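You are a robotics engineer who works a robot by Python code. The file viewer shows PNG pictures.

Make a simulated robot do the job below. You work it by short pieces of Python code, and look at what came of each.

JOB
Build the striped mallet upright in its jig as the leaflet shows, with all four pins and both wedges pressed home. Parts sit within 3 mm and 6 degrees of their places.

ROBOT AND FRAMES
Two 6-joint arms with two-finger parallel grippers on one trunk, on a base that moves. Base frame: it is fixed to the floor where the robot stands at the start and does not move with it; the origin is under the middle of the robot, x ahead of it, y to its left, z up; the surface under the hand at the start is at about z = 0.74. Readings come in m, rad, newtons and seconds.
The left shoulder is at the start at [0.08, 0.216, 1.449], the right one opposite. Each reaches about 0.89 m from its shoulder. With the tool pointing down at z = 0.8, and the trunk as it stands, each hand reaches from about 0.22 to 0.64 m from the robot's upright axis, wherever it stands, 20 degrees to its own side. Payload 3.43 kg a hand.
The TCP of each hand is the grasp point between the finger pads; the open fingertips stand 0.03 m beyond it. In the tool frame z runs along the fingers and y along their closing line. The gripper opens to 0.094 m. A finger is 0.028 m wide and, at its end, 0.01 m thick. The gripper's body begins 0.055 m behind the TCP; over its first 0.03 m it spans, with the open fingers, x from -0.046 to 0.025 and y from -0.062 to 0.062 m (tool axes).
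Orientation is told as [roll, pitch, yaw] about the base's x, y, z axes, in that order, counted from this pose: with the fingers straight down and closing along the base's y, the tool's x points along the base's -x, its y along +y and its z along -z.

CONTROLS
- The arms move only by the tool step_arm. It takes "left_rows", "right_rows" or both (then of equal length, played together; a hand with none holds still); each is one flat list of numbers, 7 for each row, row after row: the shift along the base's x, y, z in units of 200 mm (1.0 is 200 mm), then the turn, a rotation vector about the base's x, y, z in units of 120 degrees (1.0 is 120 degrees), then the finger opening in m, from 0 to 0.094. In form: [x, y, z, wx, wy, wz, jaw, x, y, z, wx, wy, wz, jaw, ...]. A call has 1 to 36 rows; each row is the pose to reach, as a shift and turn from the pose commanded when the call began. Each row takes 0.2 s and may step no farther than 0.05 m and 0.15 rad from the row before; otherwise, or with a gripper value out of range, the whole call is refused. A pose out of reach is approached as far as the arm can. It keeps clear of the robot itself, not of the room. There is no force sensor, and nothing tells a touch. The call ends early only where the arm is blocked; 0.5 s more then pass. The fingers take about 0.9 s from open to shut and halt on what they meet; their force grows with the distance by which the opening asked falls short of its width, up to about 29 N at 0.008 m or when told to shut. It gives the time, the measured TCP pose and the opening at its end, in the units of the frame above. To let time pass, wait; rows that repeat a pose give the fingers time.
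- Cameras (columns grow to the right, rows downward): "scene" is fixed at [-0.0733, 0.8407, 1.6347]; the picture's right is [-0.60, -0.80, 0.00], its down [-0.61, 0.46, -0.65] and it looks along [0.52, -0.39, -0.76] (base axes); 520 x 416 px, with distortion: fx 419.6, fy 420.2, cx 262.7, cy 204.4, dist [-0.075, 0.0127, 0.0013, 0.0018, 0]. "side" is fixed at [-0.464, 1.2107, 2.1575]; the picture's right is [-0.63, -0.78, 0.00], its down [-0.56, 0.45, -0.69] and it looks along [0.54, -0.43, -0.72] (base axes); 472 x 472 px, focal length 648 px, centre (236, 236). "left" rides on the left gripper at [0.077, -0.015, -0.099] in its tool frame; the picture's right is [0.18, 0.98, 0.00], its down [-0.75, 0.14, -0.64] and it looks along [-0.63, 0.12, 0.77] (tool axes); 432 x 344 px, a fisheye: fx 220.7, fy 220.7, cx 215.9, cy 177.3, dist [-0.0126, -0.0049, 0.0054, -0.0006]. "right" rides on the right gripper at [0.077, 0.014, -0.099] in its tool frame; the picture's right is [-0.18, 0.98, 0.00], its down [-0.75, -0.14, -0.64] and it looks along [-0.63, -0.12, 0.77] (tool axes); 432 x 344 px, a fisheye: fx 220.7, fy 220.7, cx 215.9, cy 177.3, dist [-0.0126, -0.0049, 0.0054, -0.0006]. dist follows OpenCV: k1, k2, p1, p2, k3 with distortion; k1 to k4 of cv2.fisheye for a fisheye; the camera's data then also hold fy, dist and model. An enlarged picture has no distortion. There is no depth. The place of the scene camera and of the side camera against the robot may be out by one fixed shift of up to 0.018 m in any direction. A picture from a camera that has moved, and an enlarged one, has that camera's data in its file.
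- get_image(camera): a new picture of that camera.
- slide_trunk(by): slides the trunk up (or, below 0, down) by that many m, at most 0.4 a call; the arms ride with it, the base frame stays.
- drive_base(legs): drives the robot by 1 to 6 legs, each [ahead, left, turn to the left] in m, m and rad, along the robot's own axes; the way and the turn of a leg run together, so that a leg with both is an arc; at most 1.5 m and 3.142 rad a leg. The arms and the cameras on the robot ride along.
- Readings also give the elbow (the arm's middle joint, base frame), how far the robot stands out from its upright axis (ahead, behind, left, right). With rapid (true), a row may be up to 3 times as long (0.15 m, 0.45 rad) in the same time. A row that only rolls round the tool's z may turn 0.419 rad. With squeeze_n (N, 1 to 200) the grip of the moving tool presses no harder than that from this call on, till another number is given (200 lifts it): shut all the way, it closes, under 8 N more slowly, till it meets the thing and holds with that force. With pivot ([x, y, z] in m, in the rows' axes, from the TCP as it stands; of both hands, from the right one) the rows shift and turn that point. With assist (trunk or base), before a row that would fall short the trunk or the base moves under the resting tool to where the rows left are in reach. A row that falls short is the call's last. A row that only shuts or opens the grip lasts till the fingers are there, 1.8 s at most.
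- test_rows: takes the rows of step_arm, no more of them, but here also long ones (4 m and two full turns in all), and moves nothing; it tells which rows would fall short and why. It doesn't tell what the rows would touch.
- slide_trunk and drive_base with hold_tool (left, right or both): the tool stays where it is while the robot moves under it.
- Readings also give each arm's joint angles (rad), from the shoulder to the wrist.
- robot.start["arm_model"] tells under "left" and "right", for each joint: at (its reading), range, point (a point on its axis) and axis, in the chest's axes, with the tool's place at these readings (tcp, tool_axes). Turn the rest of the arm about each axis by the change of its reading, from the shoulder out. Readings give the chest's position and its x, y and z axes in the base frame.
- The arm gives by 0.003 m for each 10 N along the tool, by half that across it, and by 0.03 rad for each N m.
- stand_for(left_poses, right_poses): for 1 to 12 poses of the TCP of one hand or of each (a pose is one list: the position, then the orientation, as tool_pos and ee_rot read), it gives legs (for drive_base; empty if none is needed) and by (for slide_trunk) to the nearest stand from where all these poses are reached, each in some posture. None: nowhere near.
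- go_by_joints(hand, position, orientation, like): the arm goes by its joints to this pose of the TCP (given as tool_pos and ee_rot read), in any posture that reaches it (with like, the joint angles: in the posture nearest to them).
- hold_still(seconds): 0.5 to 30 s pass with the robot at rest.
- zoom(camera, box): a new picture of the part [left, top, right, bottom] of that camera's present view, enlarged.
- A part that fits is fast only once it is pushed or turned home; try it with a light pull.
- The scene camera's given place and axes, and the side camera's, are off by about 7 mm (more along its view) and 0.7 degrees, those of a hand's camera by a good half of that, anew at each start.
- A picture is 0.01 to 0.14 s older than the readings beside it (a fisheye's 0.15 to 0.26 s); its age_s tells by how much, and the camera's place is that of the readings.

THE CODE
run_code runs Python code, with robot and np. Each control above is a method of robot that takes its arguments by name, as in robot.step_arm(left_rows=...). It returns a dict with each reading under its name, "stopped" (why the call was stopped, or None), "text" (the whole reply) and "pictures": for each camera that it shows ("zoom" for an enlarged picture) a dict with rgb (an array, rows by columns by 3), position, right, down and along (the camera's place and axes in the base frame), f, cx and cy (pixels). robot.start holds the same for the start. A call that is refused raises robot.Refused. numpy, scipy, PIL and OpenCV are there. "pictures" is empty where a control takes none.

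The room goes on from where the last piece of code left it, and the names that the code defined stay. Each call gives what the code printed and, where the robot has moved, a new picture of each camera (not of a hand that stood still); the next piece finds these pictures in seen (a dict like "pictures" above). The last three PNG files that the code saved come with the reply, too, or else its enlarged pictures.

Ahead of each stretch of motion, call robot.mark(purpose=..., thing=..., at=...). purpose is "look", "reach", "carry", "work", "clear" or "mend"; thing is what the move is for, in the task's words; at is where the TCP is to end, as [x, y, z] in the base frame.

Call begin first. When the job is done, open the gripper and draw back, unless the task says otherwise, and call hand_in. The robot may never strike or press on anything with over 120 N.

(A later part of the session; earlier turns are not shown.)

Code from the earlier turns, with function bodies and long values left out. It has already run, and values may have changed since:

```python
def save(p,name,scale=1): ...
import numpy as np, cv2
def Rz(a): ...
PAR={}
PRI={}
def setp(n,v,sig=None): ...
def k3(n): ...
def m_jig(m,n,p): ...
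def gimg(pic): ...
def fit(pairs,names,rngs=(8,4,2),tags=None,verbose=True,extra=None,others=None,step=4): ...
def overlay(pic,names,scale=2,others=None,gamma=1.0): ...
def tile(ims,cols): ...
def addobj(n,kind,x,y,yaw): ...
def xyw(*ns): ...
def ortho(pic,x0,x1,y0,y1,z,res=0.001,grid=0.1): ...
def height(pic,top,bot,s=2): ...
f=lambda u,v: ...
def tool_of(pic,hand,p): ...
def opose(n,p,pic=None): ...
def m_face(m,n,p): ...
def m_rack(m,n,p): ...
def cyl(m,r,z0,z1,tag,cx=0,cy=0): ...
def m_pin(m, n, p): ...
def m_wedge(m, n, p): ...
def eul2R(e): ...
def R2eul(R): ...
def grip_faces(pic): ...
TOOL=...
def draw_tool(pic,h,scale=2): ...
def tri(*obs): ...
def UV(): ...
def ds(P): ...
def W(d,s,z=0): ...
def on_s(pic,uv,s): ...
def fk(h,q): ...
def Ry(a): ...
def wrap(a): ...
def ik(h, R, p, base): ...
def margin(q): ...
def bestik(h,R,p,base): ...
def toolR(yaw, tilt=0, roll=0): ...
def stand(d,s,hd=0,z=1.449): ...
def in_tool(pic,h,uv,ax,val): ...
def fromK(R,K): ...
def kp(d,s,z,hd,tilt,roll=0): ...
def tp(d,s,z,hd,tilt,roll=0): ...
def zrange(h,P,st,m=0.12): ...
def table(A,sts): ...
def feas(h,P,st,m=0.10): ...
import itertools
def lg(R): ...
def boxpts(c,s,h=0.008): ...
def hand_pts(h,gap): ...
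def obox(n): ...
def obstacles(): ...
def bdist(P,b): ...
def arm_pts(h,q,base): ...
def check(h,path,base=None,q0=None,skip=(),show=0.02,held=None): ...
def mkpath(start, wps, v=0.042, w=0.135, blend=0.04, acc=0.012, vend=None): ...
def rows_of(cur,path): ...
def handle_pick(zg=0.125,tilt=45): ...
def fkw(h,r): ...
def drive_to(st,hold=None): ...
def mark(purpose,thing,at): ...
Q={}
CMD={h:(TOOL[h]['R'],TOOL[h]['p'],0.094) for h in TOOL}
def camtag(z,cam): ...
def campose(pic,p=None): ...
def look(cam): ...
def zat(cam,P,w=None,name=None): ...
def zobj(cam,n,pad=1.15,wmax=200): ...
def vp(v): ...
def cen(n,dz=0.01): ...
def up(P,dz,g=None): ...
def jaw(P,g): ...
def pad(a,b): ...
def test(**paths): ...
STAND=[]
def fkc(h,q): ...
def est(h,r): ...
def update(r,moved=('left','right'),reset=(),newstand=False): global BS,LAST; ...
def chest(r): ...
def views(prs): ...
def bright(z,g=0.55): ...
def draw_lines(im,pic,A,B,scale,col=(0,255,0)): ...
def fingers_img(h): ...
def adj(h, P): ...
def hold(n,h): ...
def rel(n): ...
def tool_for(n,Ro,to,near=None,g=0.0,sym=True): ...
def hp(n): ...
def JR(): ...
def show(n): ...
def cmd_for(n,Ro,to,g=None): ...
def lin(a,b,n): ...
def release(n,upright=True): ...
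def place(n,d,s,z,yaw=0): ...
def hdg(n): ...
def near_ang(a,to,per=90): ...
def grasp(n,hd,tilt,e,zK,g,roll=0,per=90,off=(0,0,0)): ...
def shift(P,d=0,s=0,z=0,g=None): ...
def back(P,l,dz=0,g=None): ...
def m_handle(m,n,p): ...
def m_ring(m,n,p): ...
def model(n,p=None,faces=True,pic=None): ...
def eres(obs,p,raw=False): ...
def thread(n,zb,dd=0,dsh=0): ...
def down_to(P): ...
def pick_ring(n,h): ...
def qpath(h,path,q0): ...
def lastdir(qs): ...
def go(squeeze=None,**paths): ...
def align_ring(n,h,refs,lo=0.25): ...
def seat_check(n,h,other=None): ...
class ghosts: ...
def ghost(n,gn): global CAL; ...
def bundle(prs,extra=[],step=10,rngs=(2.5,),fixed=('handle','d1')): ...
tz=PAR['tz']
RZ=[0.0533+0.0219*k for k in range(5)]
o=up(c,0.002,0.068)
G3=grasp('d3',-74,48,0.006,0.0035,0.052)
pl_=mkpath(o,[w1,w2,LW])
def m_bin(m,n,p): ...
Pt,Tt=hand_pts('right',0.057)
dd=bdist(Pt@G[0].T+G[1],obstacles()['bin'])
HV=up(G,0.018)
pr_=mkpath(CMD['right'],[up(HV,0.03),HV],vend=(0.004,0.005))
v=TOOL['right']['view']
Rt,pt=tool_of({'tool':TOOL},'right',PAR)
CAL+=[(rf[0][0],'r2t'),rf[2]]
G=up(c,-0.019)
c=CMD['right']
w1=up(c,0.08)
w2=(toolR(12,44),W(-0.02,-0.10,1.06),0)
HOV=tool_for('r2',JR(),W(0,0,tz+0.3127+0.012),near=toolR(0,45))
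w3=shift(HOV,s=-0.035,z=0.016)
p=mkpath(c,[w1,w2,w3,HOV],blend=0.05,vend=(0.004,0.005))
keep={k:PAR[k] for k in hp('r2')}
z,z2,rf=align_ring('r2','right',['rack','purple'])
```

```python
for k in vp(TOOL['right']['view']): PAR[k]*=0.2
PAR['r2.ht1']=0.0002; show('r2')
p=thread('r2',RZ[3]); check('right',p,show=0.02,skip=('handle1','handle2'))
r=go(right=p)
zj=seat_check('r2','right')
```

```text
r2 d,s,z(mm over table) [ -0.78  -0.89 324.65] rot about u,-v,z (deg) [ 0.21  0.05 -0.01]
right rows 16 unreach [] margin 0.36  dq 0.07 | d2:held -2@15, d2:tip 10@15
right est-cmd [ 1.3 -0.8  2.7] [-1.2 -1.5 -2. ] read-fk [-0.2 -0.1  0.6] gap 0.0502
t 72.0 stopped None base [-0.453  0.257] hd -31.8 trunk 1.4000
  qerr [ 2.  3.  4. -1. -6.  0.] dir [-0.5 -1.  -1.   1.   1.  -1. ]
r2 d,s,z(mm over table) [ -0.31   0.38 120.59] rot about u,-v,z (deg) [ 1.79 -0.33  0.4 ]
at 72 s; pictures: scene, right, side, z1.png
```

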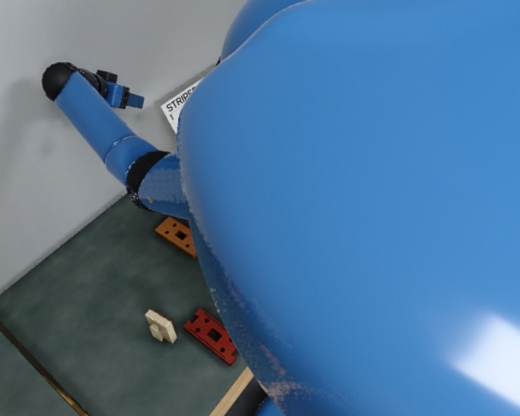

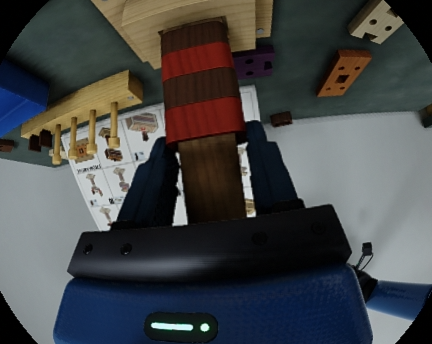

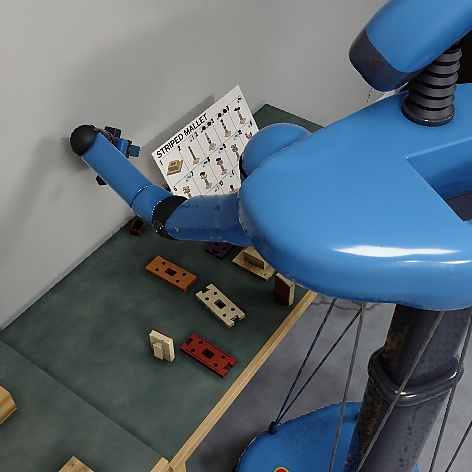

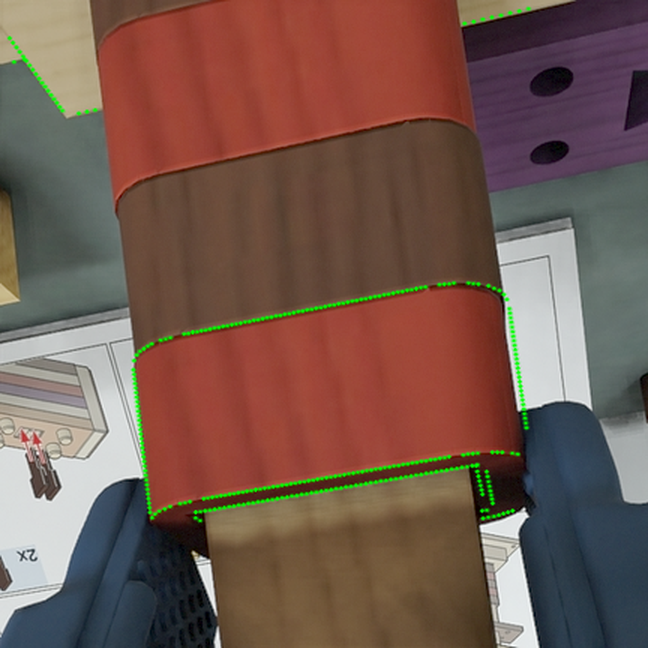

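```python
place('r2',0,0,RZ[3])
c=CMD['right']; o=up(c,0.002,0.068)
RW=jaw(kp(-0.10,-0.17,1.065,55,45),0.094)
w1=shift(o,d=-0.055,z=0.02)
pr_=mkpath(o,[w1,RW]); q=check('right',pr_,show=0.03); print(q)
check('right',[up(RW,-0.25)],base=np.r_[BS[:3],1.15],q0=q,show=0.06)
_,_,J=fk('right',q); print(ds(Rz(BS[2])@J[3]+[BS[0],BS[1],1.15]))
_,_,J=fk('left',Q['left']); print(ds(Rz(BS[2])@J[3]+[BS[0],BS[1],1.15]))
check('left',[up(CMD['left'],-0.25)],base=np.r_[BS[:3],1.15],show=0.08)
```

```text
right rows 11 unreach [] margin -0.13 (10, array([ 0.26,  0.4 ,  0.  ,  1.81,  0.96, -2.14, -1.2 ])) dq 0.26 | r2:tip 8@0, handle1:fing 15@0, d2:tip 18@0, handle2:bump 19@0
[ 0.2625  0.4003  0.      1.8115  0.9644 -2.1402 -1.1982]
right rows 1 unreach [] margin -0.13 (0, array([ 0.26,  0.4 ,  0.  ,  1.81,  0.96, -2.14, -1.2 ])) dq 0.00 | bin:tip 34@0
[-0.3788 -0.0964  0.8309]
[0.0116 0.3479 0.9266]
left rows 1 unreach [] margin 0.61  dq 0.01 | wall:tip 10@0, d3:tip 28@0, table:tip 48@0, f2:arm 68@0
at 72 s; pictures: none, as the robot has not moved
```

```python
RW=jaw(kp(-0.10,-0.14,1.08,42,60),0.094)
pr_=mkpath(o,[w1,RW]); q=check('right',pr_,show=0.03); print(q, margin(q))
check('right',[up(RW,-0.25)],base=np.r_[BS[:3],1.15],q0=q,show=0.06)
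assert margin(q)>0.05
def slide(dz):
    r=robot.slide_trunk(by=float(dz)); z0=BS[3]; z1=1.509-r['trunk travel left (down, up)'][1]
    for h in CMD: CMD[h]=up(CMD[h],z1-z0)
    update(r); return r
mark('clear','second red ring',RW[1]); r=go(right=[o]); r=go(right=pr_)
mark('reach','third dark ring',G3[1]); r=slide(-0.25)
v=TOOL['left']['view']; z=zobj('left','d3'); rf=[(z,'d3')]
fit(rf,k3(v+'.t'),rngs=(12,8,4,3))
Rt,pt=tool_of({'tool':TOOL},'left',PAR); print('tool err',np.round((pt-CMD['left'][1])*1000,1))
zw=zat('left',W(0.41,0.14,tz+0.02),150)
im=cv2.resize(bright(zw,0.8),None,fx=2,fy=2,interpolation=cv2.INTER_CUBIC)
for d_ in(0.41,0.42,0.43): draw_lines(im,zw,np.array([W(d_,0.0,tz)]),np.array([W(d_,0.2,tz)]),2)
save(tile([overlay(z,['d3'],2,gamma=0.6),im],2),'z1.png')
```

```text
right rows 10 unreach [] margin 0.11 (9, array([ 0.32,  0.22,  0.  ,  1.97,  1.15, -1.89, -1.03])) dq 0.27 | r2:tip 8@0, handle1:fing 15@0, d2:tip 18@0, handle2:bump 18@0
[ 0.3209  0.2197  0.      1.9735  1.1503 -1.8947 -1.0283] 0.1124122823719289
right rows 1 unreach [] margin 0.11 (0, array([ 0.32,  0.22,  0.  ,  1.97,  1.15, -1.89, -1.03])) dq 0.00 | bin:tip 56@0
right est-cmd [-0.  -0.5 -0.8] [-1.2 -1.5 -1.4] read-fk [0.3 0.1 0.3] gap 0.0678
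t 73.0 stopped None base [-0.453  0.257] hd -31.8 trunk 1.4000
  qerr [ 1. -1. -2. -1.  4. -0.] dir [-0.   0.1  1.  -0.1 -1.   0.1]
right est-cmd [-1.3 -0.2 -0.7] [ 1.4  0.  -0.7] read-fk [ 0.1 -0.5 -1.5] gap 0.0941
t 75.4 stopped None base [-0.453  0.257] hd -31.8 trunk 1.4000
  qerr [ 2. -4.  3.  2. -0.  0.] dir [ 1.  1. -1.  1. -1. -1.]
left est-cmd [ 0.2 -1.   0.1] [-1.3  3.   0.3] read-fk [-0.5  0.7 -1.6] gap 0.0519
right est-cmd [-1.3 -1.3 -0.3] [-1.6  0.1 -2.3] read-fk [-0.2 -0.  -1.1] gap 0.0941
t 78.9 stopped None base [-0.453  0.257] hd -31.8 trunk 1.1500
left29.t0=-0.34(0.04) left29.t1=-0.70(0.05) left29.t2=1.10(0.04)
left/d3 615/622 med 0.81
tool err [-0.1 -1.7  1.2]
at 79 s; pictures: scene, right, left, side, z1.png
```

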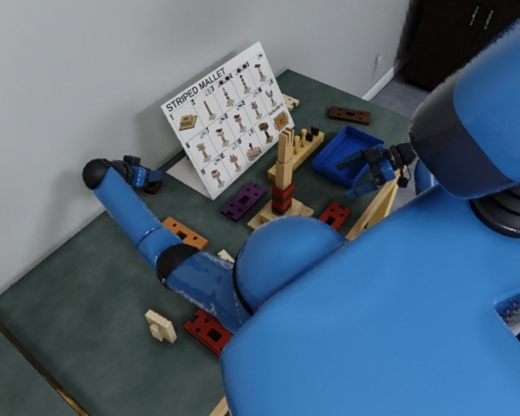

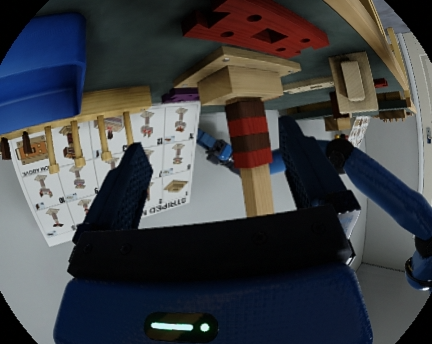

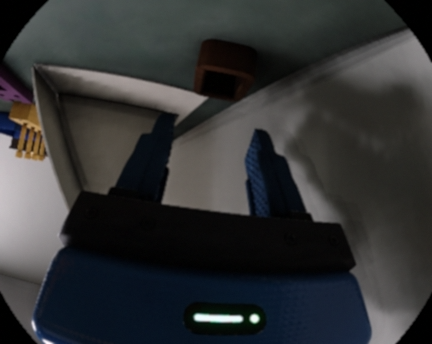

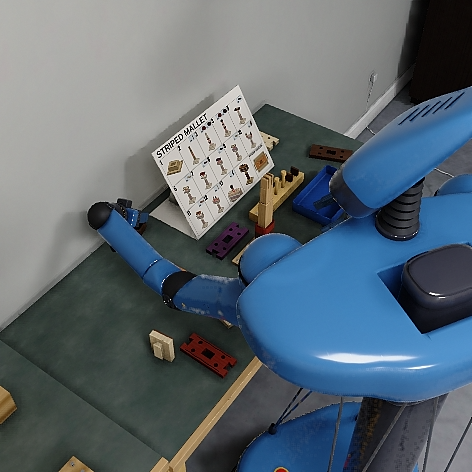

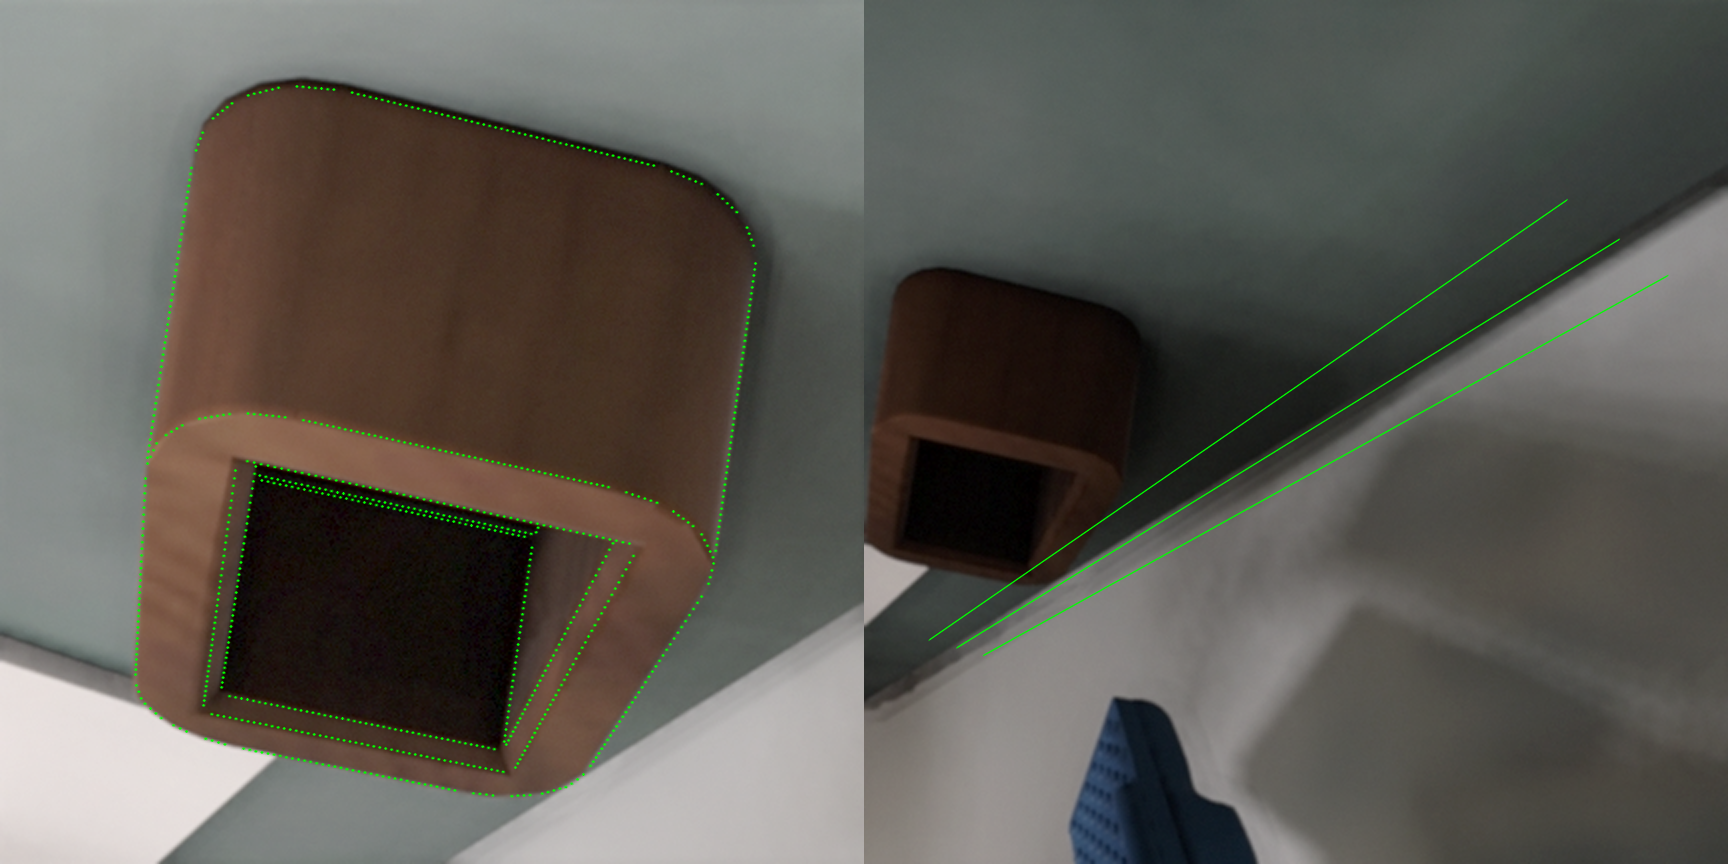

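```python
setp('rg.h',0.0219)
HT=[(zat('scene',W(0,0,tz+0.26)),'handle'),(zat('side',W(0,0,tz+0.25)),'handle')]
HR=zat('right',W(0,0,tz+0.10),130)
c=CMD['left']; G=(G3[0],G3[1]+[0,0.0008,-0.0005],0.052)
p=mkpath(c,[G],vend=(0.008,0.007)); check('left',p,show=0.03)
r=go(left=p+[jaw(G,0)])
pick_ring('d3','left')
z=zobj('left','d3'); fit([(z,'d3')],hp('d3'),rngs=(12,8,4,3)); show('d3')
save(tile([overlay(z,['d3'],1,gamma=0.6)]+[overlay(x,['handle'],1) for x,_ in HT]+[overlay(HR,['jig','d1','r1','d2','r2'],1,gamma=0.7)],4),'z1.png',0.95)
assert 0.035<TOOL['left']['gap']<0.041
mark('carry','third dark ring',W(0,0.01,tz+0.16)); r=slide(0.25)
c=CMD['left']
HOV=tool_for('d3',JR(),W(0,0,tz+0.3127+0.012),near=toolR(-90,48))
w2=(toolR(-82,48),W(0.15,0.10,1.09),0); w3=shift(HOV,d=0.03,s=0.02,z=0.016)
p=mkpath(c,[w2,w3,HOV],blend=0.05,vend=(0.004,0.005)); check('left',p,show=0.04)
```

```text
left rows 4 unreach [] margin 0.54  dq 0.05 | table:tip 3@3, d3:tip 6@3, wall:tip 9@3
left est-cmd [-0.7 -1.3 -2.4] [-0.4  4.3 -0.3] read-fk [-0.9  0.4  0. ] gap 0.0381
t 81.2 stopped None base [-0.453  0.257] hd -31.8 trunk 1.1500
  qerr [-2.  1. -8.  0.  3. -1.] dir [ 0.3 -0.7 -1.   1.   1.  -1. ]
d3.ht0=-1.20(0.06) d3.ht1=-0.57(0.02) d3.ht2=-0.63(0.01) d3.hr0=-0.96(0.81) d3.hr1=2.62(0.34) d3.hr2=3.10(1.12)
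left/d3 428/431 med 0.38
d3 d,s,z(mm over table) [371.28 129.65  -0.63] rot about u,-v,z (deg) [ 0.08 -0.14 16.27]
left est-cmd [-0.6 -1.5 -3.6] [-1.4  4.8 -1. ] read-fk [-0.1  0.7 -1.3] gap 0.0381
right est-cmd [-1.3 -1.4 -0.7] [-1.7 -0.2 -1.1] read-fk [-0.1 -0.2 -1.6] gap 0.0941
t 85.0 stopped None base [-0.453  0.257] hd -31.8 trunk 1.4000
left rows 13 unreach [] margin 0.27  dq 0.19 | handle2:held 13@12, handle2:tip 14@12, wall:body 20@0, wall:held 32@0, leaflet:held 39@1
at 85 s; pictures: scene, right, left, side, z1.png
```

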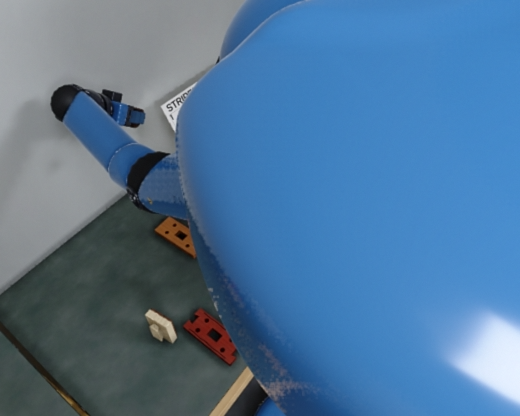

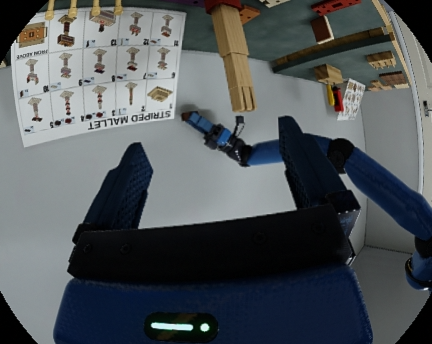

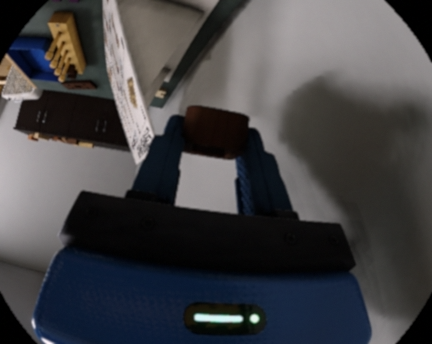

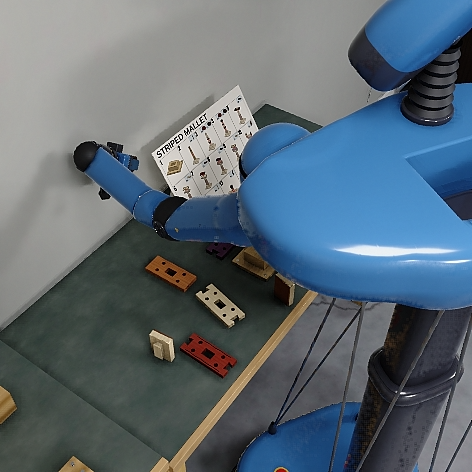

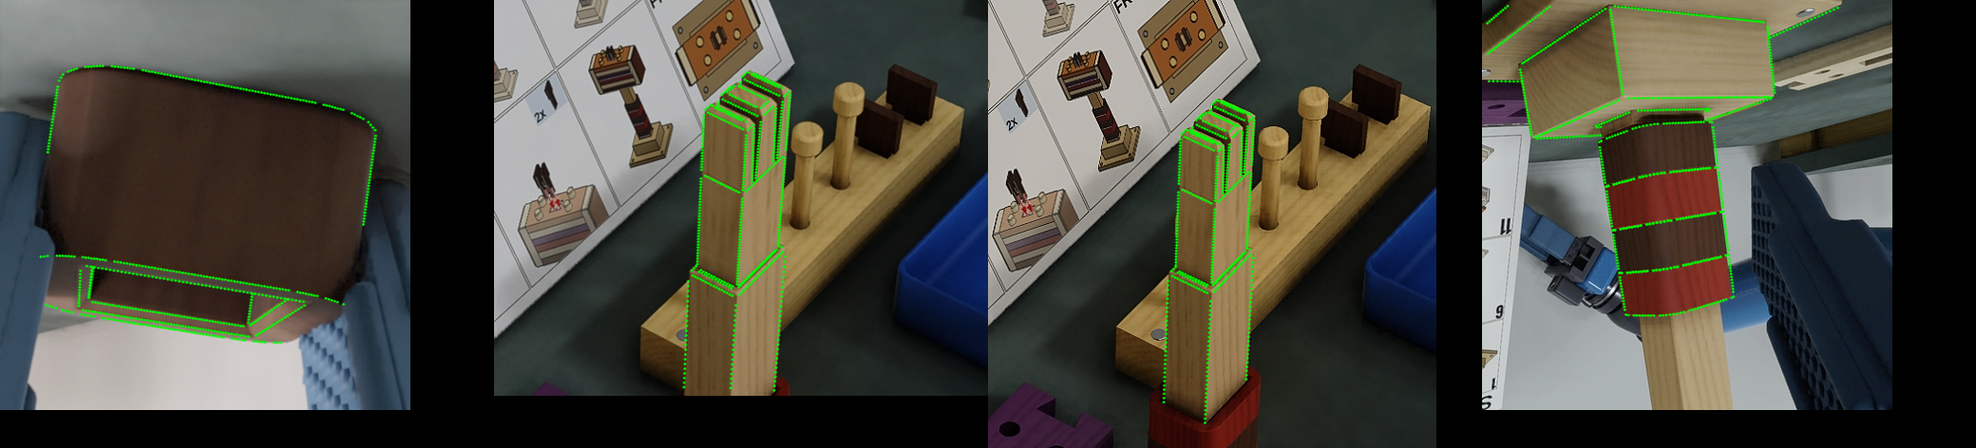

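```python
CAL+=HT+[(HR,'jig')]
r=go(left=p+[p[-1]]); keep={k:PAR[k] for k in hp('d3')}
v=TOOL['left']['view']; vr=TOOL['right']['view']
zl=zat('left',W(0,0,tz+0.318),110); zl2=zat('left',W(0,0,tz+0.25),130); zr=zat('right',W(0,0,tz+0.315),80); zr2=zat('right',W(0,0,tz+0.25),110)
fit([(zr,'handle'),(zr2,'handle')],k3(vr+'.t'),rngs=(10,6,3))
fit([(zl,'handle'),(zl2,'handle'),(zobj('left','rack'),'rack')],vp(v),rngs=(10,6,3)); show('d3')
fit([(zl,'d3'),(zr,'d3')],hp('d3'),rngs=(10,6,3)); show('d3')
save(tile([overlay(x,['d3','handle'],1,gamma=0.6) for x in(zl,zr)],2),'z1.png',1.5)
```

```text
left est-cmd [-1.1 -2.5 -1. ] [-3.  -4.6 -0.7] read-fk [ 0.4  0.6 -2.2] gap 0.0381
t 87.9 stopped None base [-0.453  0.257] hd -31.8 trunk 1.4000
  qerr [-8. -3.  1. -5. 10.  1.] dir [-1. -1.  1. -1.  1.  1.]
right31.t0=0.02(0.08) right31.t1=0.91(0.15) right31.t2=0.02(0.04)
right/handle 366/366 med 0.27; right/handle 365/365 med 0.26
left32.t0=0.91(0.03) left32.t1=-3.83(0.09) left32.t2=-0.12(0.04) left32.r0=2.81(0.32) left32.r1=2.68(0.22) left32.r2=-1.37(0.36)
left/handle 473/473 med 0.88; left/handle 569/587 med 0.72; left/rack 195/198 med 0.34
d3 d,s,z(mm over table) [ -1.92  -6.02 323.64] rot about u,-v,z (deg) [-0.1   0.04 -0.12]
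d3.ht0=-3.30(0.07) d3.ht1=-1.26(0.04) d3.ht2=0.04(0.02) d3.hr0=-5.65(1.67) d3.hr1=-5.34(0.72) d3.hr2=6.57(2.51)
left/d3 283/290 med 1.13; right/d3 71/71 med 0.26
d3 d,s,z(mm over table) [ -2.6   -3.91 324.3 ] rot about u,-v,z (deg) [0.17 0.5  0.08]
at 88 s; pictures: scene, left, side, z1.png
```

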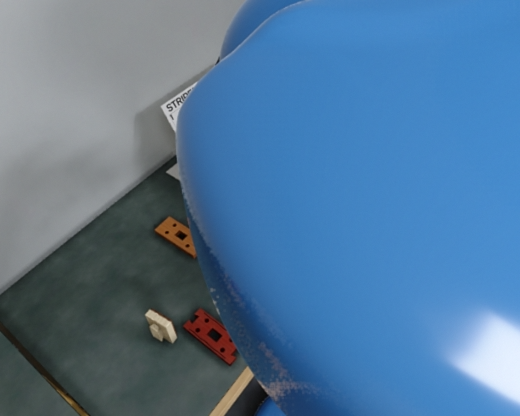

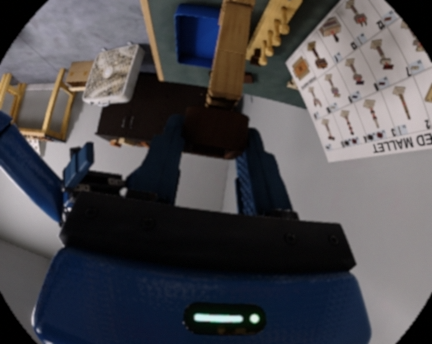

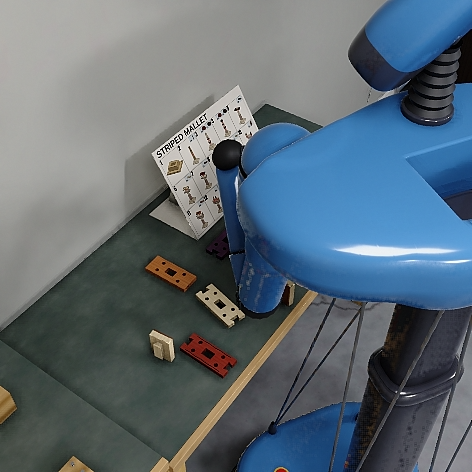

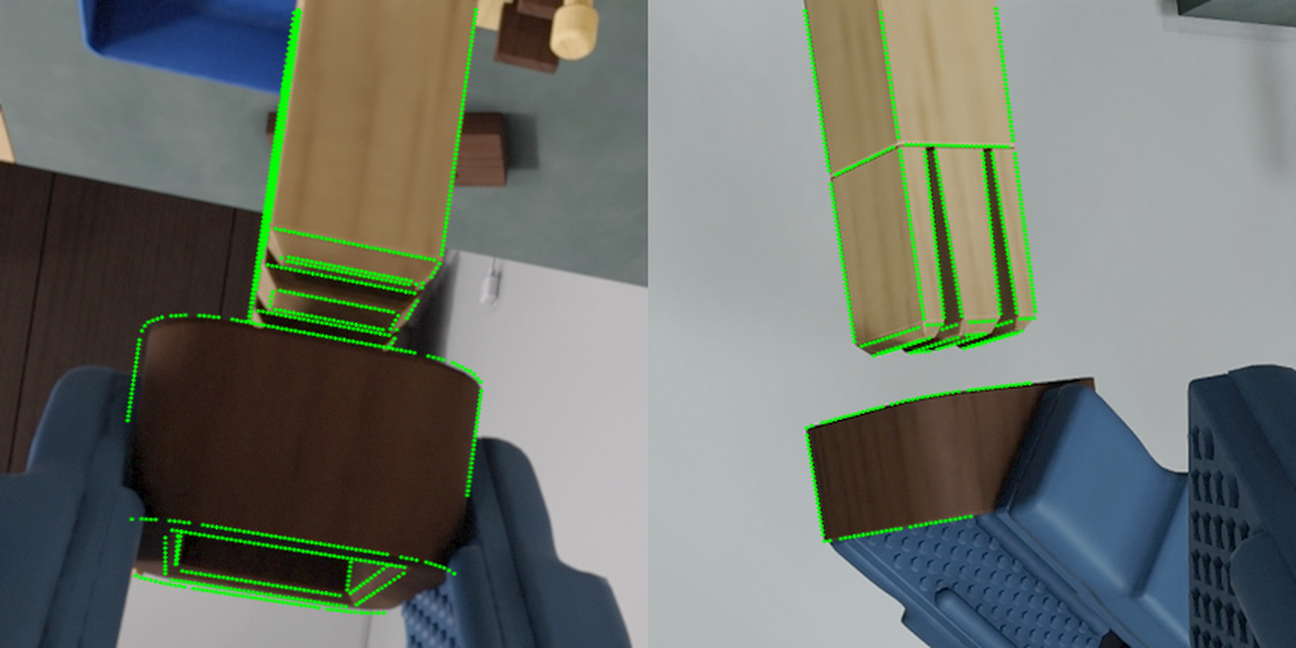

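```python
PAR.update(keep); PAR[v+'.t1']=-0.0008; PAR[v+'.t0']=0.0003
for k in k3(v+'.r'): PAR[k]=0
show('d3')
p=thread('d3',RZ[4]); check('left',p,show=0.02,skip=('handle1','handle2'))
r=go(left=p)
zj=seat_check('d3','left')
```

```text
d3 d,s,z(mm over table) [ -1.59  -3.05 323.7 ] rot about u,-v,z (deg) [-0.2   0.24 -0.04]
left rows 15 unreach [] margin 0.33  dq 0.06 | r2:held -1@14, r2:tip 1@14
left est-cmd [ 0.7 -0.7  0.9] [-7.7 -5.7 -1. ] read-fk [-1.7 -0.9 -1. ] gap 0.0381
t 91.4 stopped None base [-0.453  0.257] hd -31.8 trunk 1.4000
  qerr [ 2.  1. -1.  8.  6. -8.] dir [ 1. -1. -1.  1.  1. -1.]
d3 d,s,z(mm over table) [  0.22   0.99 141.28] rot about u,-v,z (deg) [ 0.1   0.29 -0.64]
at 91 s; pictures: scene, left, side, z1.png
```

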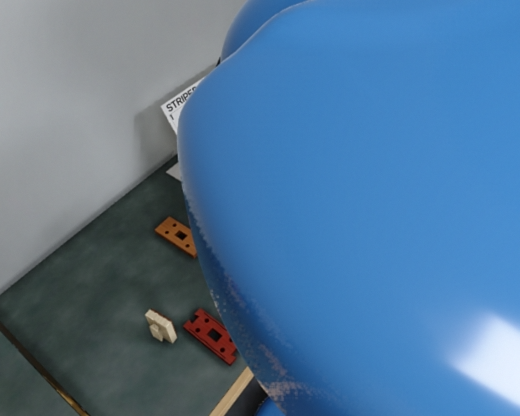

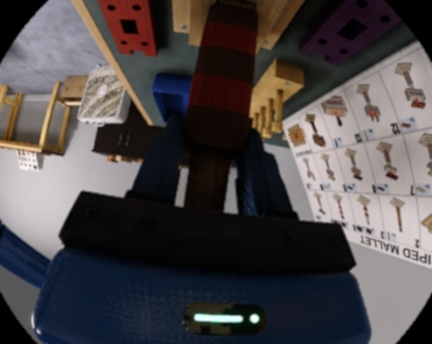

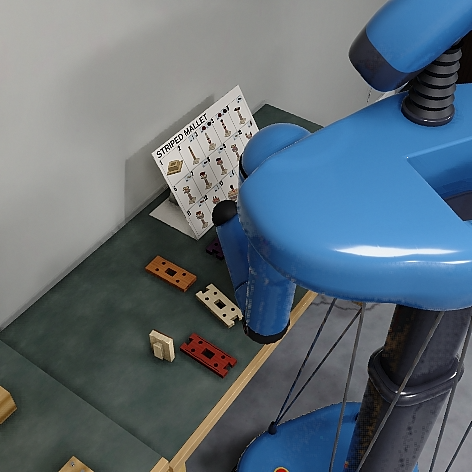

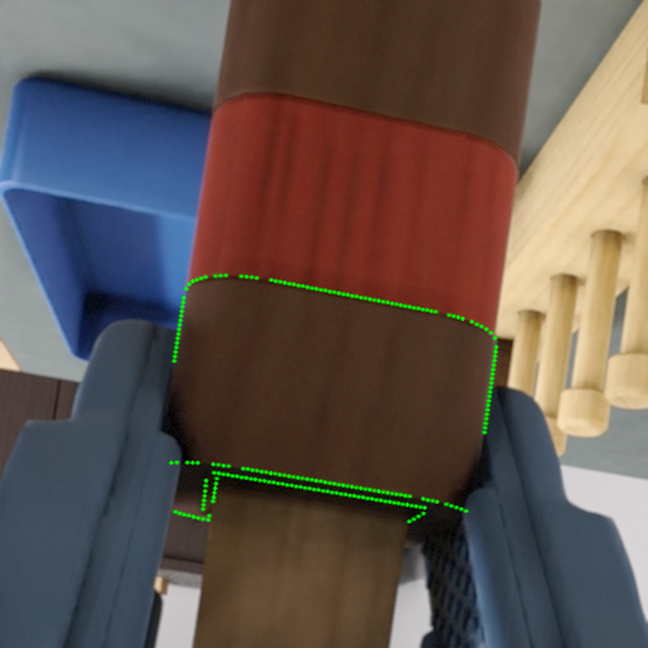

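```python
place('d3',0,0,RZ[4])
def kp2(d,s,z,hd,tilt,roll=0):
    R=toolR(hd,tilt,roll); return R,W(d,s,z)-0.03*R[:,2]-0.014*R[:,0]*(1 if roll==0 else -1)
t=43
B=dict(Rtop=('right',kp2(0,0,1.075,90,t,180)),Rbot=('right',kp2(0,0,0.97,90,t,180)),Ltop=('left',kp2(0,0,1.075,-90,t,180)),Lbot=('left',kp2(0,0,0.983,-90,t,180)),
 dark=('right',kp2(0.069,-0.521,0.744,20.9,t,180)),cr2=('right',kp2(0.3235,-0.449,0.744,0,t,180)),red=('right',kp2(-0.115,-0.067,0.744,88.2,t,180)),
 pur=('right',kp2(0.119,0.013,0.744,90,t,180)),cr1=('left',kp2(-0.006,0.222,0.744,-13.4,t,180)),org=('left',kp2(0.176,0.2115,0.744,1,t,180)),
 f2=('left',kp2(0.02,0.43,0.81,6.5,t)),f1=('left',kp2(-0.134,0.095,0.81,-14.6,t)),ftopR=('left',kp2(0,-0.08,1.11,0,t)),ftopL=('left',kp2(0,0.08,1.11,0,t)),
 pin=('right',kp2(-0.015,-0.037,1.15,15,50)),pinlo=('right',kp2(0.015,0.037,1.05,15,50)),rack1=('right',kp2(0.1,-0.14,0.83,0,50)),rack2=('right',kp2(0.1,-0.33,0.785,0,50)))
ZS=np.arange(1.19,1.501,0.02); res=[]
for d_,s_,h_ in itertools.product([-0.46,-0.49,-0.52,-0.55,-0.58],np.arange(-0.25,0.11,0.05),[-10,0,10,20,30]):
    st=stand(d_,s_,h_); F={n:feas(h,P,st,0.09) for n,(h,P) in B.items()}
    if not all(f.any() or n=='cr2' for n,f in F.items()): continue
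    cnt=sum(f.astype(int) for f in F.values()); j=cnt.argmax()
    res.append((cnt[j],(cnt==cnt[j]).sum(),(d_,round(float(s_),2),h_),round(float(ZS[j]),2),[(n,round(float(ZS[f][-1]),2) if f.any() else None) for n,f in F.items() if not f[j]]))
res.sort(key=lambda r:(-r[0],-r[1]))
for x in res[:14]: print(x)
```

```text
(np.int64(15), np.int64(2), (-0.46, 0.05, -10), 1.47, [('dark', 1.35), ('cr2', None), ('pur', 1.33)])
(np.int64(15), np.int64(1), (-0.49, -0.1, 20), 1.47, [('cr2', 1.33), ('pur', 1.39), ('org', 1.35)])
(np.int64(15), np.int64(1), (-0.49, 0.05, -10), 1.47, [('dark', 1.31), ('cr2', None), ('pur', 1.29)])
(np.int64(15), np.int64(1), (-0.52, -0.1, 20), 1.45, [('cr2', 1.29), ('pur', 1.37), ('org', 1.31)])
(np.int64(15), np.int64(1), (-0.52, 0.05, -10), 1.45, [('dark', 1.29), ('cr2', None), ('pur', 1.23)])
(np.int64(14), np.int64(5), (-0.52, -0.1, 10), 1.39, [('Ltop', 1.49), ('cr2', 1.25), ('pur', 1.33), ('org', 1.37)])
(np.int64(14), np.int64(5), (-0.55, -0.1, 10), 1.37, [('Ltop', 1.49), ('cr2', 1.19), ('pur', 1.27), ('org', 1.33)])
(np.int64(14), np.int64(4), (-0.55, -0.15, 20), 1.37, [('Ltop', 1.49), ('cr2', 1.25), ('pur', 1.31), ('org', 1.25)])
(np.int64(14), np.int64(3), (-0.49, -0.05, 0), 1.41, [('Ltop', 1.49), ('cr2', 1.21), ('pur', 1.33), ('org', 1.43)])
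(np.int64(14), np.int64(3), (-0.52, -0.15, 20), 1.39, [('Ltop', 1.49), ('cr2', 1.31), ('pur', 1.35), ('org', 1.31)])
(np.int64(14), np.int64(3), (-0.55, -0.1, 0), 1.37, [('Ltop', 1.49), ('Lbot', 1.49), ('cr2', None), ('pur', 1.21)])
(np.int64(14), np.int64(3), (-0.58, -0.15, 10), 1.37, [('Ltop', 1.49), ('cr2', None), ('pur', 1.19), ('org', 1.27)])
(np.int64(14), np.int64(3), (-0.58, -0.1, 10), 1.37, [('Ltop', 1.49), ('cr2', None), ('pur', 1.23), ('org', 1.29)])
(np.int64(14), np.int64(2), (-0.46, -0.05, 0), 1.47, [('Ltop', 1.49), ('dark', 1.43), ('cr2', 1.27), ('pur', 1.37)])
at 91 s; pictures: none, as the robot has not moved
```

```python
table(B,[(-0.49,-0.1,20),(-0.50,-0.12,20),(-0.51,-0.12,22),(-0.52,-0.13,25),(-0.50,-0.13,25),(-0.53,-0.12,22)])
st=stand(-0.51,-0.12,22,1.46)
for n in('dark','Rtop','cr2','red','pur','cr1','org','Ltop'):
    h,P=B[n]; s_=ik(h,P[0],P[1],np.r_[st[:3],{'cr2':1.28,'org':1.28,'pur':1.35}.get(n,1.46)]); print(n,np.round(s_[0],2) if s_ else None)
```

```text
-0.49,-0.10, 20| -0.50,-0.12, 20| -0.51,-0.12, 22| -0.52,-0.13, 25| -0.50,-0.13, 25| -0.53,-0.12, 22|
Rtop    1.43-1.51        1.41-1.51        1.43-1.51        1.43-1.51        1.43-1.51        1.41-1.51       
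Rbot    1.33-1.51        1.31-1.51        1.31-1.51        1.31-1.51        1.31-1.51        1.31-1.51       
Ltop    1.49-1.51        1.49-1.51        1.49-1.51        1.47-1.51        1.49-1.51        1.47-1.51       
Lbot    1.39-1.51        1.41-1.51        1.39-1.51        1.39-1.51        1.39-1.51        1.37-1.51       
dark    1.09-1.47        1.07-1.47        1.07-1.47        1.07-1.47        1.09-1.47        1.05-1.45       
cr2     1.03-1.33        1.09-1.33        1.07-1.31        1.07-1.31        1.07-1.33        1.07-1.29       
red     1.13-1.51        1.11-1.51        1.11-1.51        1.11-1.51        1.13-1.51        1.13-1.51       
pur     1.05-1.39        1.03-1.39        1.05-1.37        1.03-1.37        1.05-1.39        1.03-1.35       
cr1     1.01-1.49        1.01-1.49        0.99-1.47        0.99-1.45        0.99-1.47        0.99-1.45       
org     1.35-1.35        1.29-1.33        1.29-1.31        1.25-1.27        1.27-1.31        1.29-1.29       
f2      1.01-1.49        0.99-1.47        0.97-1.45        0.95-1.43        0.95-1.45        0.95-1.43       
f1      1.23-1.51        1.21-1.51        1.19-1.51        1.15-1.51        1.19-1.51        1.17-1.51       
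ftopR   1.35-1.51        1.35-1.51        1.35-1.51        1.33-1.51        1.35-1.51        1.33-1.51       
ftopL   1.37-1.51        1.37-1.51        1.35-1.51        1.35-1.51        1.35-1.51        1.35-1.51       
pin     1.49-1.51        1.45-1.51        1.45-1.51        1.45-1.51        1.47-1.51        1.43-1.51       
pinlo   1.29-1.51        1.27-1.51        1.27-1.51        1.27-1.51        1.29-1.51        1.27-1.51       
rack1   1.07-1.51        1.05-1.51        1.05-1.51        1.05-1.51        1.07-1.51        1.05-1.51       
rack2   1.09-1.51        1.07-1.51        1.05-1.51        1.05-1.51        1.11-1.51        1.01-1.51       
dark [ 1.17  0.35  0.    0.64  0.94 -0.88  1.4 ]
Rtop [ 0.01  0.17  0.    1.99  0.7  -1.77  2.24]
cr2 [ 0.68  0.63  0.    0.79  0.3  -0.71  2.69]
red [ 0.08 -0.17  0.    1.29  0.85 -1.03  1.48]
pur [ 0.07  0.49  0.    0.8   0.79 -1.16  1.6 ]
cr1 [-0.    0.31  0.    0.7   0.88 -0.54  1.85]
org [-0.2   0.63  0.    0.79  0.18 -0.69  2.89]
Ltop [-0.31  0.52  0.    1.46  0.81 -1.92  1.81]
at 91 s; pictures: none, as the robot has not moved
```

```python
stB=stand(-0.52,-0.12,22,1.40)
def rebase(P,a,b):
    R=Rz(b[2]-a[2]); return (R@P[0],R@(P[1]-[a[0],a[1],a[3]])+[b[0],b[1],b[3]],P[2])
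def pgrasp(n,hd,tilt=45,g=0.074,e=0.003,zK=0.003): return grasp(n,hd,tilt,e,zK,g,roll=180,per=180)
c=CMD['left']; o=up(c,0.002,0.056)
LW=shift(o,d=-0.02,s=0.20,z=0.04,g=0.074); w1=shift(o,s=0.06,z=0.012)
pl_=mkpath(o,[w1,LW]); ql=check('left',pl_,show=0.03)
G=pgrasp('dark',21); RWB=up(G,0.07); RWA=rebase(RWB,stB,BS)
for sg in(1,-1):
    mid=(toolR(8,52,sg*90),W(-0.25,-0.33,0.98),0.074)
    p_=mkpath(CMD['right'],[mid,RWA]); q_=check('right',p_,show=0.03); print(q_)
    if abs(q_[6]-1.4)<0.5 and np.abs(np.diff(qpath('right',p_,Q['right']),axis=0)).max()<1: pr_=p_; qr=q_
def sweep(poses,qs,st,n=8,show=0.08):
    D=Rz(BS[2]).T@np.r_[st[:2]-BS[:2],0]; th=wrap(st[2]-BS[2]); Vf=lambda t:np.array([[np.sin(t),np.cos(t)-1],[1-np.cos(t),np.sin(t)]])/th
    a=np.linalg.solve(Vf(th),D[:2])
    for f in np.linspace(0,1,n)[1:]:
        b=np.r_[BS[:2]+(Rz(BS[2])@np.r_[Vf(th*f)@a,0])[:2],BS[2]+th*f,BS[3]]; print(np.round(ds(b[:2]),2),end=' ')
        for h in poses: check(h,[rebase(poses[h],BS,b)],base=b,q0=qs[h],show=show)
sweep(dict(left=LW,right=RWA),dict(left=ql,right=qr),stB,6)
```

```text
left rows 8 unreach [] margin 0.32  dq 0.11 | d3:tip 7@0, r2:tip 9@0, handle1:fing 15@0, handle2:bump 25@0, d2:tip 28@0
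right rows 33 unreach [] margin 0.12 (0, array([ 0.33,  0.21,  0.  ,  1.97,  1.15, -1.89, -1.01])) dq 0.11 | 
[ 1.1726  0.1516  0.      1.3552  0.7548 -1.2333  1.8287]
right rows 22 unreach [] margin -0.10 (12, array([ 0.85,  0.12,  0.  ,  1.72,  0.83, -1.68, -3.1 ])) dq 6.12 | 
[ 1.1726  0.1516  0.      1.3552  0.7548 -1.2333  1.8287]
[-0.49  0.19] left rows 1 unreach [] margin 0.32  dq 0.00 | 
right rows 1 unreach [] margin 0.69  dq 0.00 | 
[-0.52  0.12] left rows 1 unreach [] margin 0.32  dq 0.00 | 
right rows 1 unreach [] margin 0.69  dq 0.00 | table:tip 78@0
[-0.54  0.04] left rows 1 unreach [] margin 0.32  dq 0.00 | 
right rows 1 unreach [] margin 0.69  dq 0.00 | table:tip 73@0
[-0.54 -0.04] left rows 1 unreach [] margin 0.32  dq 0.00 | 
right rows 1 unreach [] margin 0.69  dq 0.00 | dark:tip 69@0, table:tip 73@0, bin:tip 79@0
[-0.52 -0.12] left rows 1 unreach [] margin 0.32  dq 0.00 | 
right rows 1 unreach [] margin 0.69  dq 0.00 | dark:tip 60@0, bin:tip 61@0, table:tip 73@0
at 91 s; pictures: none, as the robot has not moved
```

```python
mid=(toolR(8,52,90),W(-0.25,-0.33,0.98),0.074); pr_=mkpath(CMD['right'],[mid,RWA],w=0.145)
mark('clear','third dark ring',LW[1]); r=go(left=[o])
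mark('reach','dark plate',G[1]); r=go(left=pl_,right=pr_)
old=BS.copy(); r=drive_to(stB); STAND.clear(); STAND.append(r); nb=chest(r)
for h in CMD: CMD[h]=rebase(CMD[h],old,nb)
update(r,newstand=True)
v=TOOL['right']['view']; z=zobj('right','dark'); zs=zat('scene',W(0,0,tz+0.26))
fit([(z,'dark')],vp(v),rngs=(16,10,6,3))
save(tile([overlay(z,['dark'],1,gamma=0.6),overlay(zs,['handle'],1)],2),'z1.png')
```

```text
left est-cmd [-0.6 -0.3 -2.5] [-2.7  0.9 -1.5] read-fk [-1.6  0.6 -1.1] gap 0.0559
t 92.4 stopped None base [-0.453  0.257] hd -31.8 trunk 1.4000
  qerr [ 0.  0. -8.  6.  6. -7.] dir [ 0.   0.1  1.  -0.4 -1.   1. ]
left est-cmd [ 0.6 -2.7 -1.8] [-2.6  1.5 -0.7] read-fk [ 1.   0.4 -1.1] gap 0.0737
right est-cmd [-0.7 -1.2 -0.9] [-1.9  1.9  1.6] read-fk [-1.4 -0.6 -0.6] gap 0.0740
t 99.0 stopped None base [-0.453  0.257] hd -31.8 trunk 1.4000
  qerr [-10.  -0.  -6.   0.  10.   3.] dir [ 1. -1.  1.  1. -1. -1.]
  qerr [ 1.  3. -6. -1.  1. -5.] dir [ 1.  1. -1. -1.  1.  1.]
left est-cmd [ 2.6 -2.  -2.4] [-5.5 -0.  -1.7] read-fk [-0.5  0.5 -0.7] gap 0.0737
right est-cmd [ 0.4 -2.1 -0.8] [-2.8 -0.5  0.4] read-fk [ 0.2 -1.  -0.1] gap 0.0740
t 102.2 stopped None base [-0.521 -0.12 ] hd 21.6 trunk 1.4000
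right36.t0=0.19(0.10) right36.t1=-1.35(0.10) right36.t2=-0.80(0.15) right36.r0=-0.37(0.97) right36.r1=-0.14(0.94) right36.r2=0.94(0.61)
right/dark 292/302 med 0.17
at 102 s; pictures: scene, right, left, side, z1.png
```

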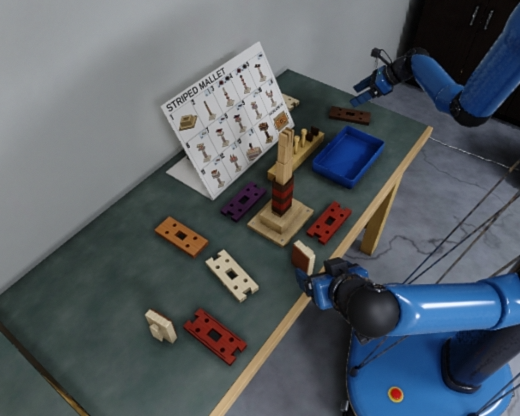

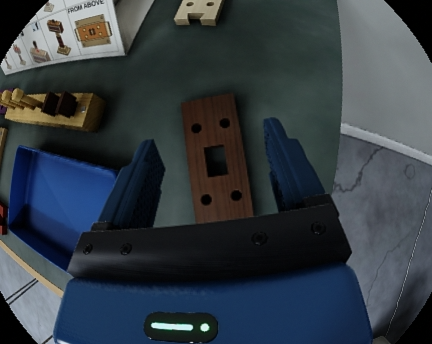

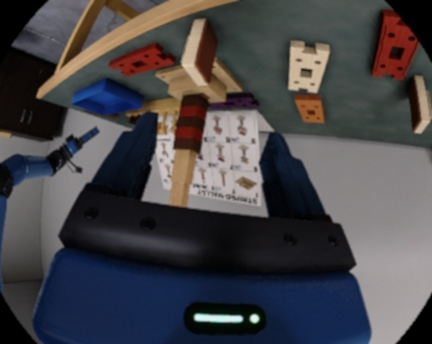

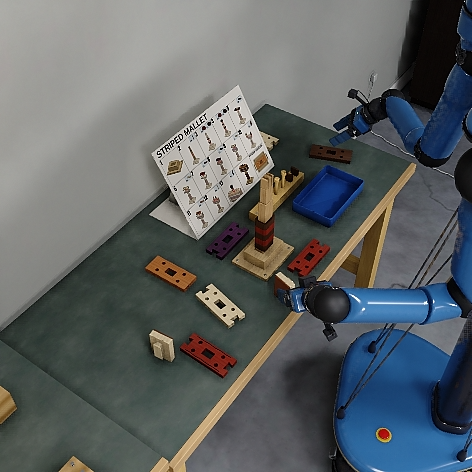

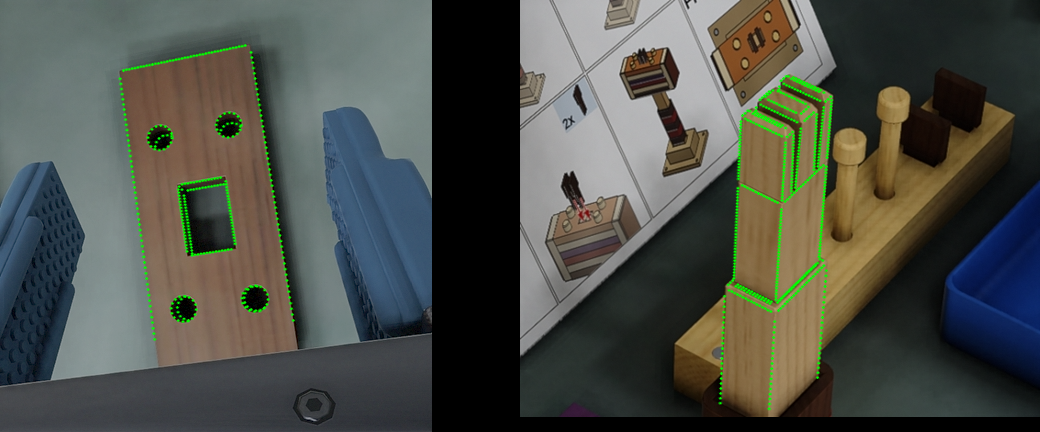

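```python
def pick_plate(n,h):
    hold(n,h)
    for i in range(3): PRI[n+'.ht%d'%i]=(0,0.001); PRI[n+'.hr%d'%i]=(0,0.01)
    z=zobj(h,n,1.0); z2=zat(h,cen(n,0.0135),90); fit([(z,n),(z2,n)],hp(n),rngs=(12,8,4,2)); show(n); return z,z2
CAL+=[(z,'dark')]; ghost('dark','darkt')
Rt,pt=tool_of({'tool':TOOL},'right',PAR); err=pt-TOOL['right']['p']; print(err)
G=pgrasp('dark',21,zK=0.0035); G=(G[0],G[1]-err,G[2])
p=mkpath(CMD['right'],[G],vend=(0.008,0.007)); check('right',p,show=0.02)
r=go(right=p+[jaw(G,0)])
z,z2=pick_plate('dark','right')
save(tile([overlay(x,['dark'],1,gamma=0.6) for x in(z,z2)],2),'z1.png',1.3)
assert 0.054<TOOL['right']['gap']<0.060
TOP=0.3127
mark('carry','dark plate',W(0,0,tz+0.245)); r=slide(0.06)
c=CMD['right']
HOV=tool_for('dark',JR(),W(0,0,tz+TOP+0.008),near=toolR(90,45,180))
w1=up(c,0.05); w2=(toolR(70,45,180),W(0.0,-0.17,1.095),0); w3=shift(HOV,s=-0.04,z=0.014)
p=mkpath(c,[w1,w2,w3,HOV],blend=0.05,vend=(0.004,0.005)); check('right',p,show=0.04)
```

```text
[ 0.0002 -0.0014 -0.0008]
right rows 5 unreach [] margin 0.70  dq 0.11 | table:tip 4@4, dark:tip 7@4
right est-cmd [ 1.1 -2.6 -2.5] [1.2 0.5 5.4] read-fk [ 0.  -2.1 -1.9] gap 0.0570
t 104.7 stopped None base [-0.521 -0.12 ] hd 21.6 trunk 1.4000
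  qerr [  4.  13. -24.   6.   1. -16.] dir [-1.  1. -1.  1.  1. -1.]
dark.ht0=1.82(0.03) dark.ht1=-1.55(0.02) dark.ht2=0.70(0.08) dark.hr0=8.61(1.49) dark.hr1=5.12(1.24) dark.hr2=5.84(0.50)
right/dark 233/249 med 0.24; right/dark 288/295 med 0.47
dark d,s,z(mm over table) [  71.78 -521.76    0.7 ] rot about u,-v,z (deg) [  0.61  -0.04 -68.75]
left est-cmd [ 3.7 -3.3 -2.5] [-4.1  0.8 -1.4] read-fk [ 0.2 -1.5 -0.5] gap 0.0737
right est-cmd [ 1.1 -3.3 -2.4] [0.7 0.1 2.6] read-fk [ 0.6 -0.5 -2.6] gap 0.0570
t 106.0 stopped None base [-0.521 -0.121] hd 21.6 trunk 1.4600
right rows 18 unreach [] margin 0.20  dq 0.16 | handle2:held 8@17, handle2:tip 10@17
at 106 s; pictures: scene, right, left, side, z1.png
```

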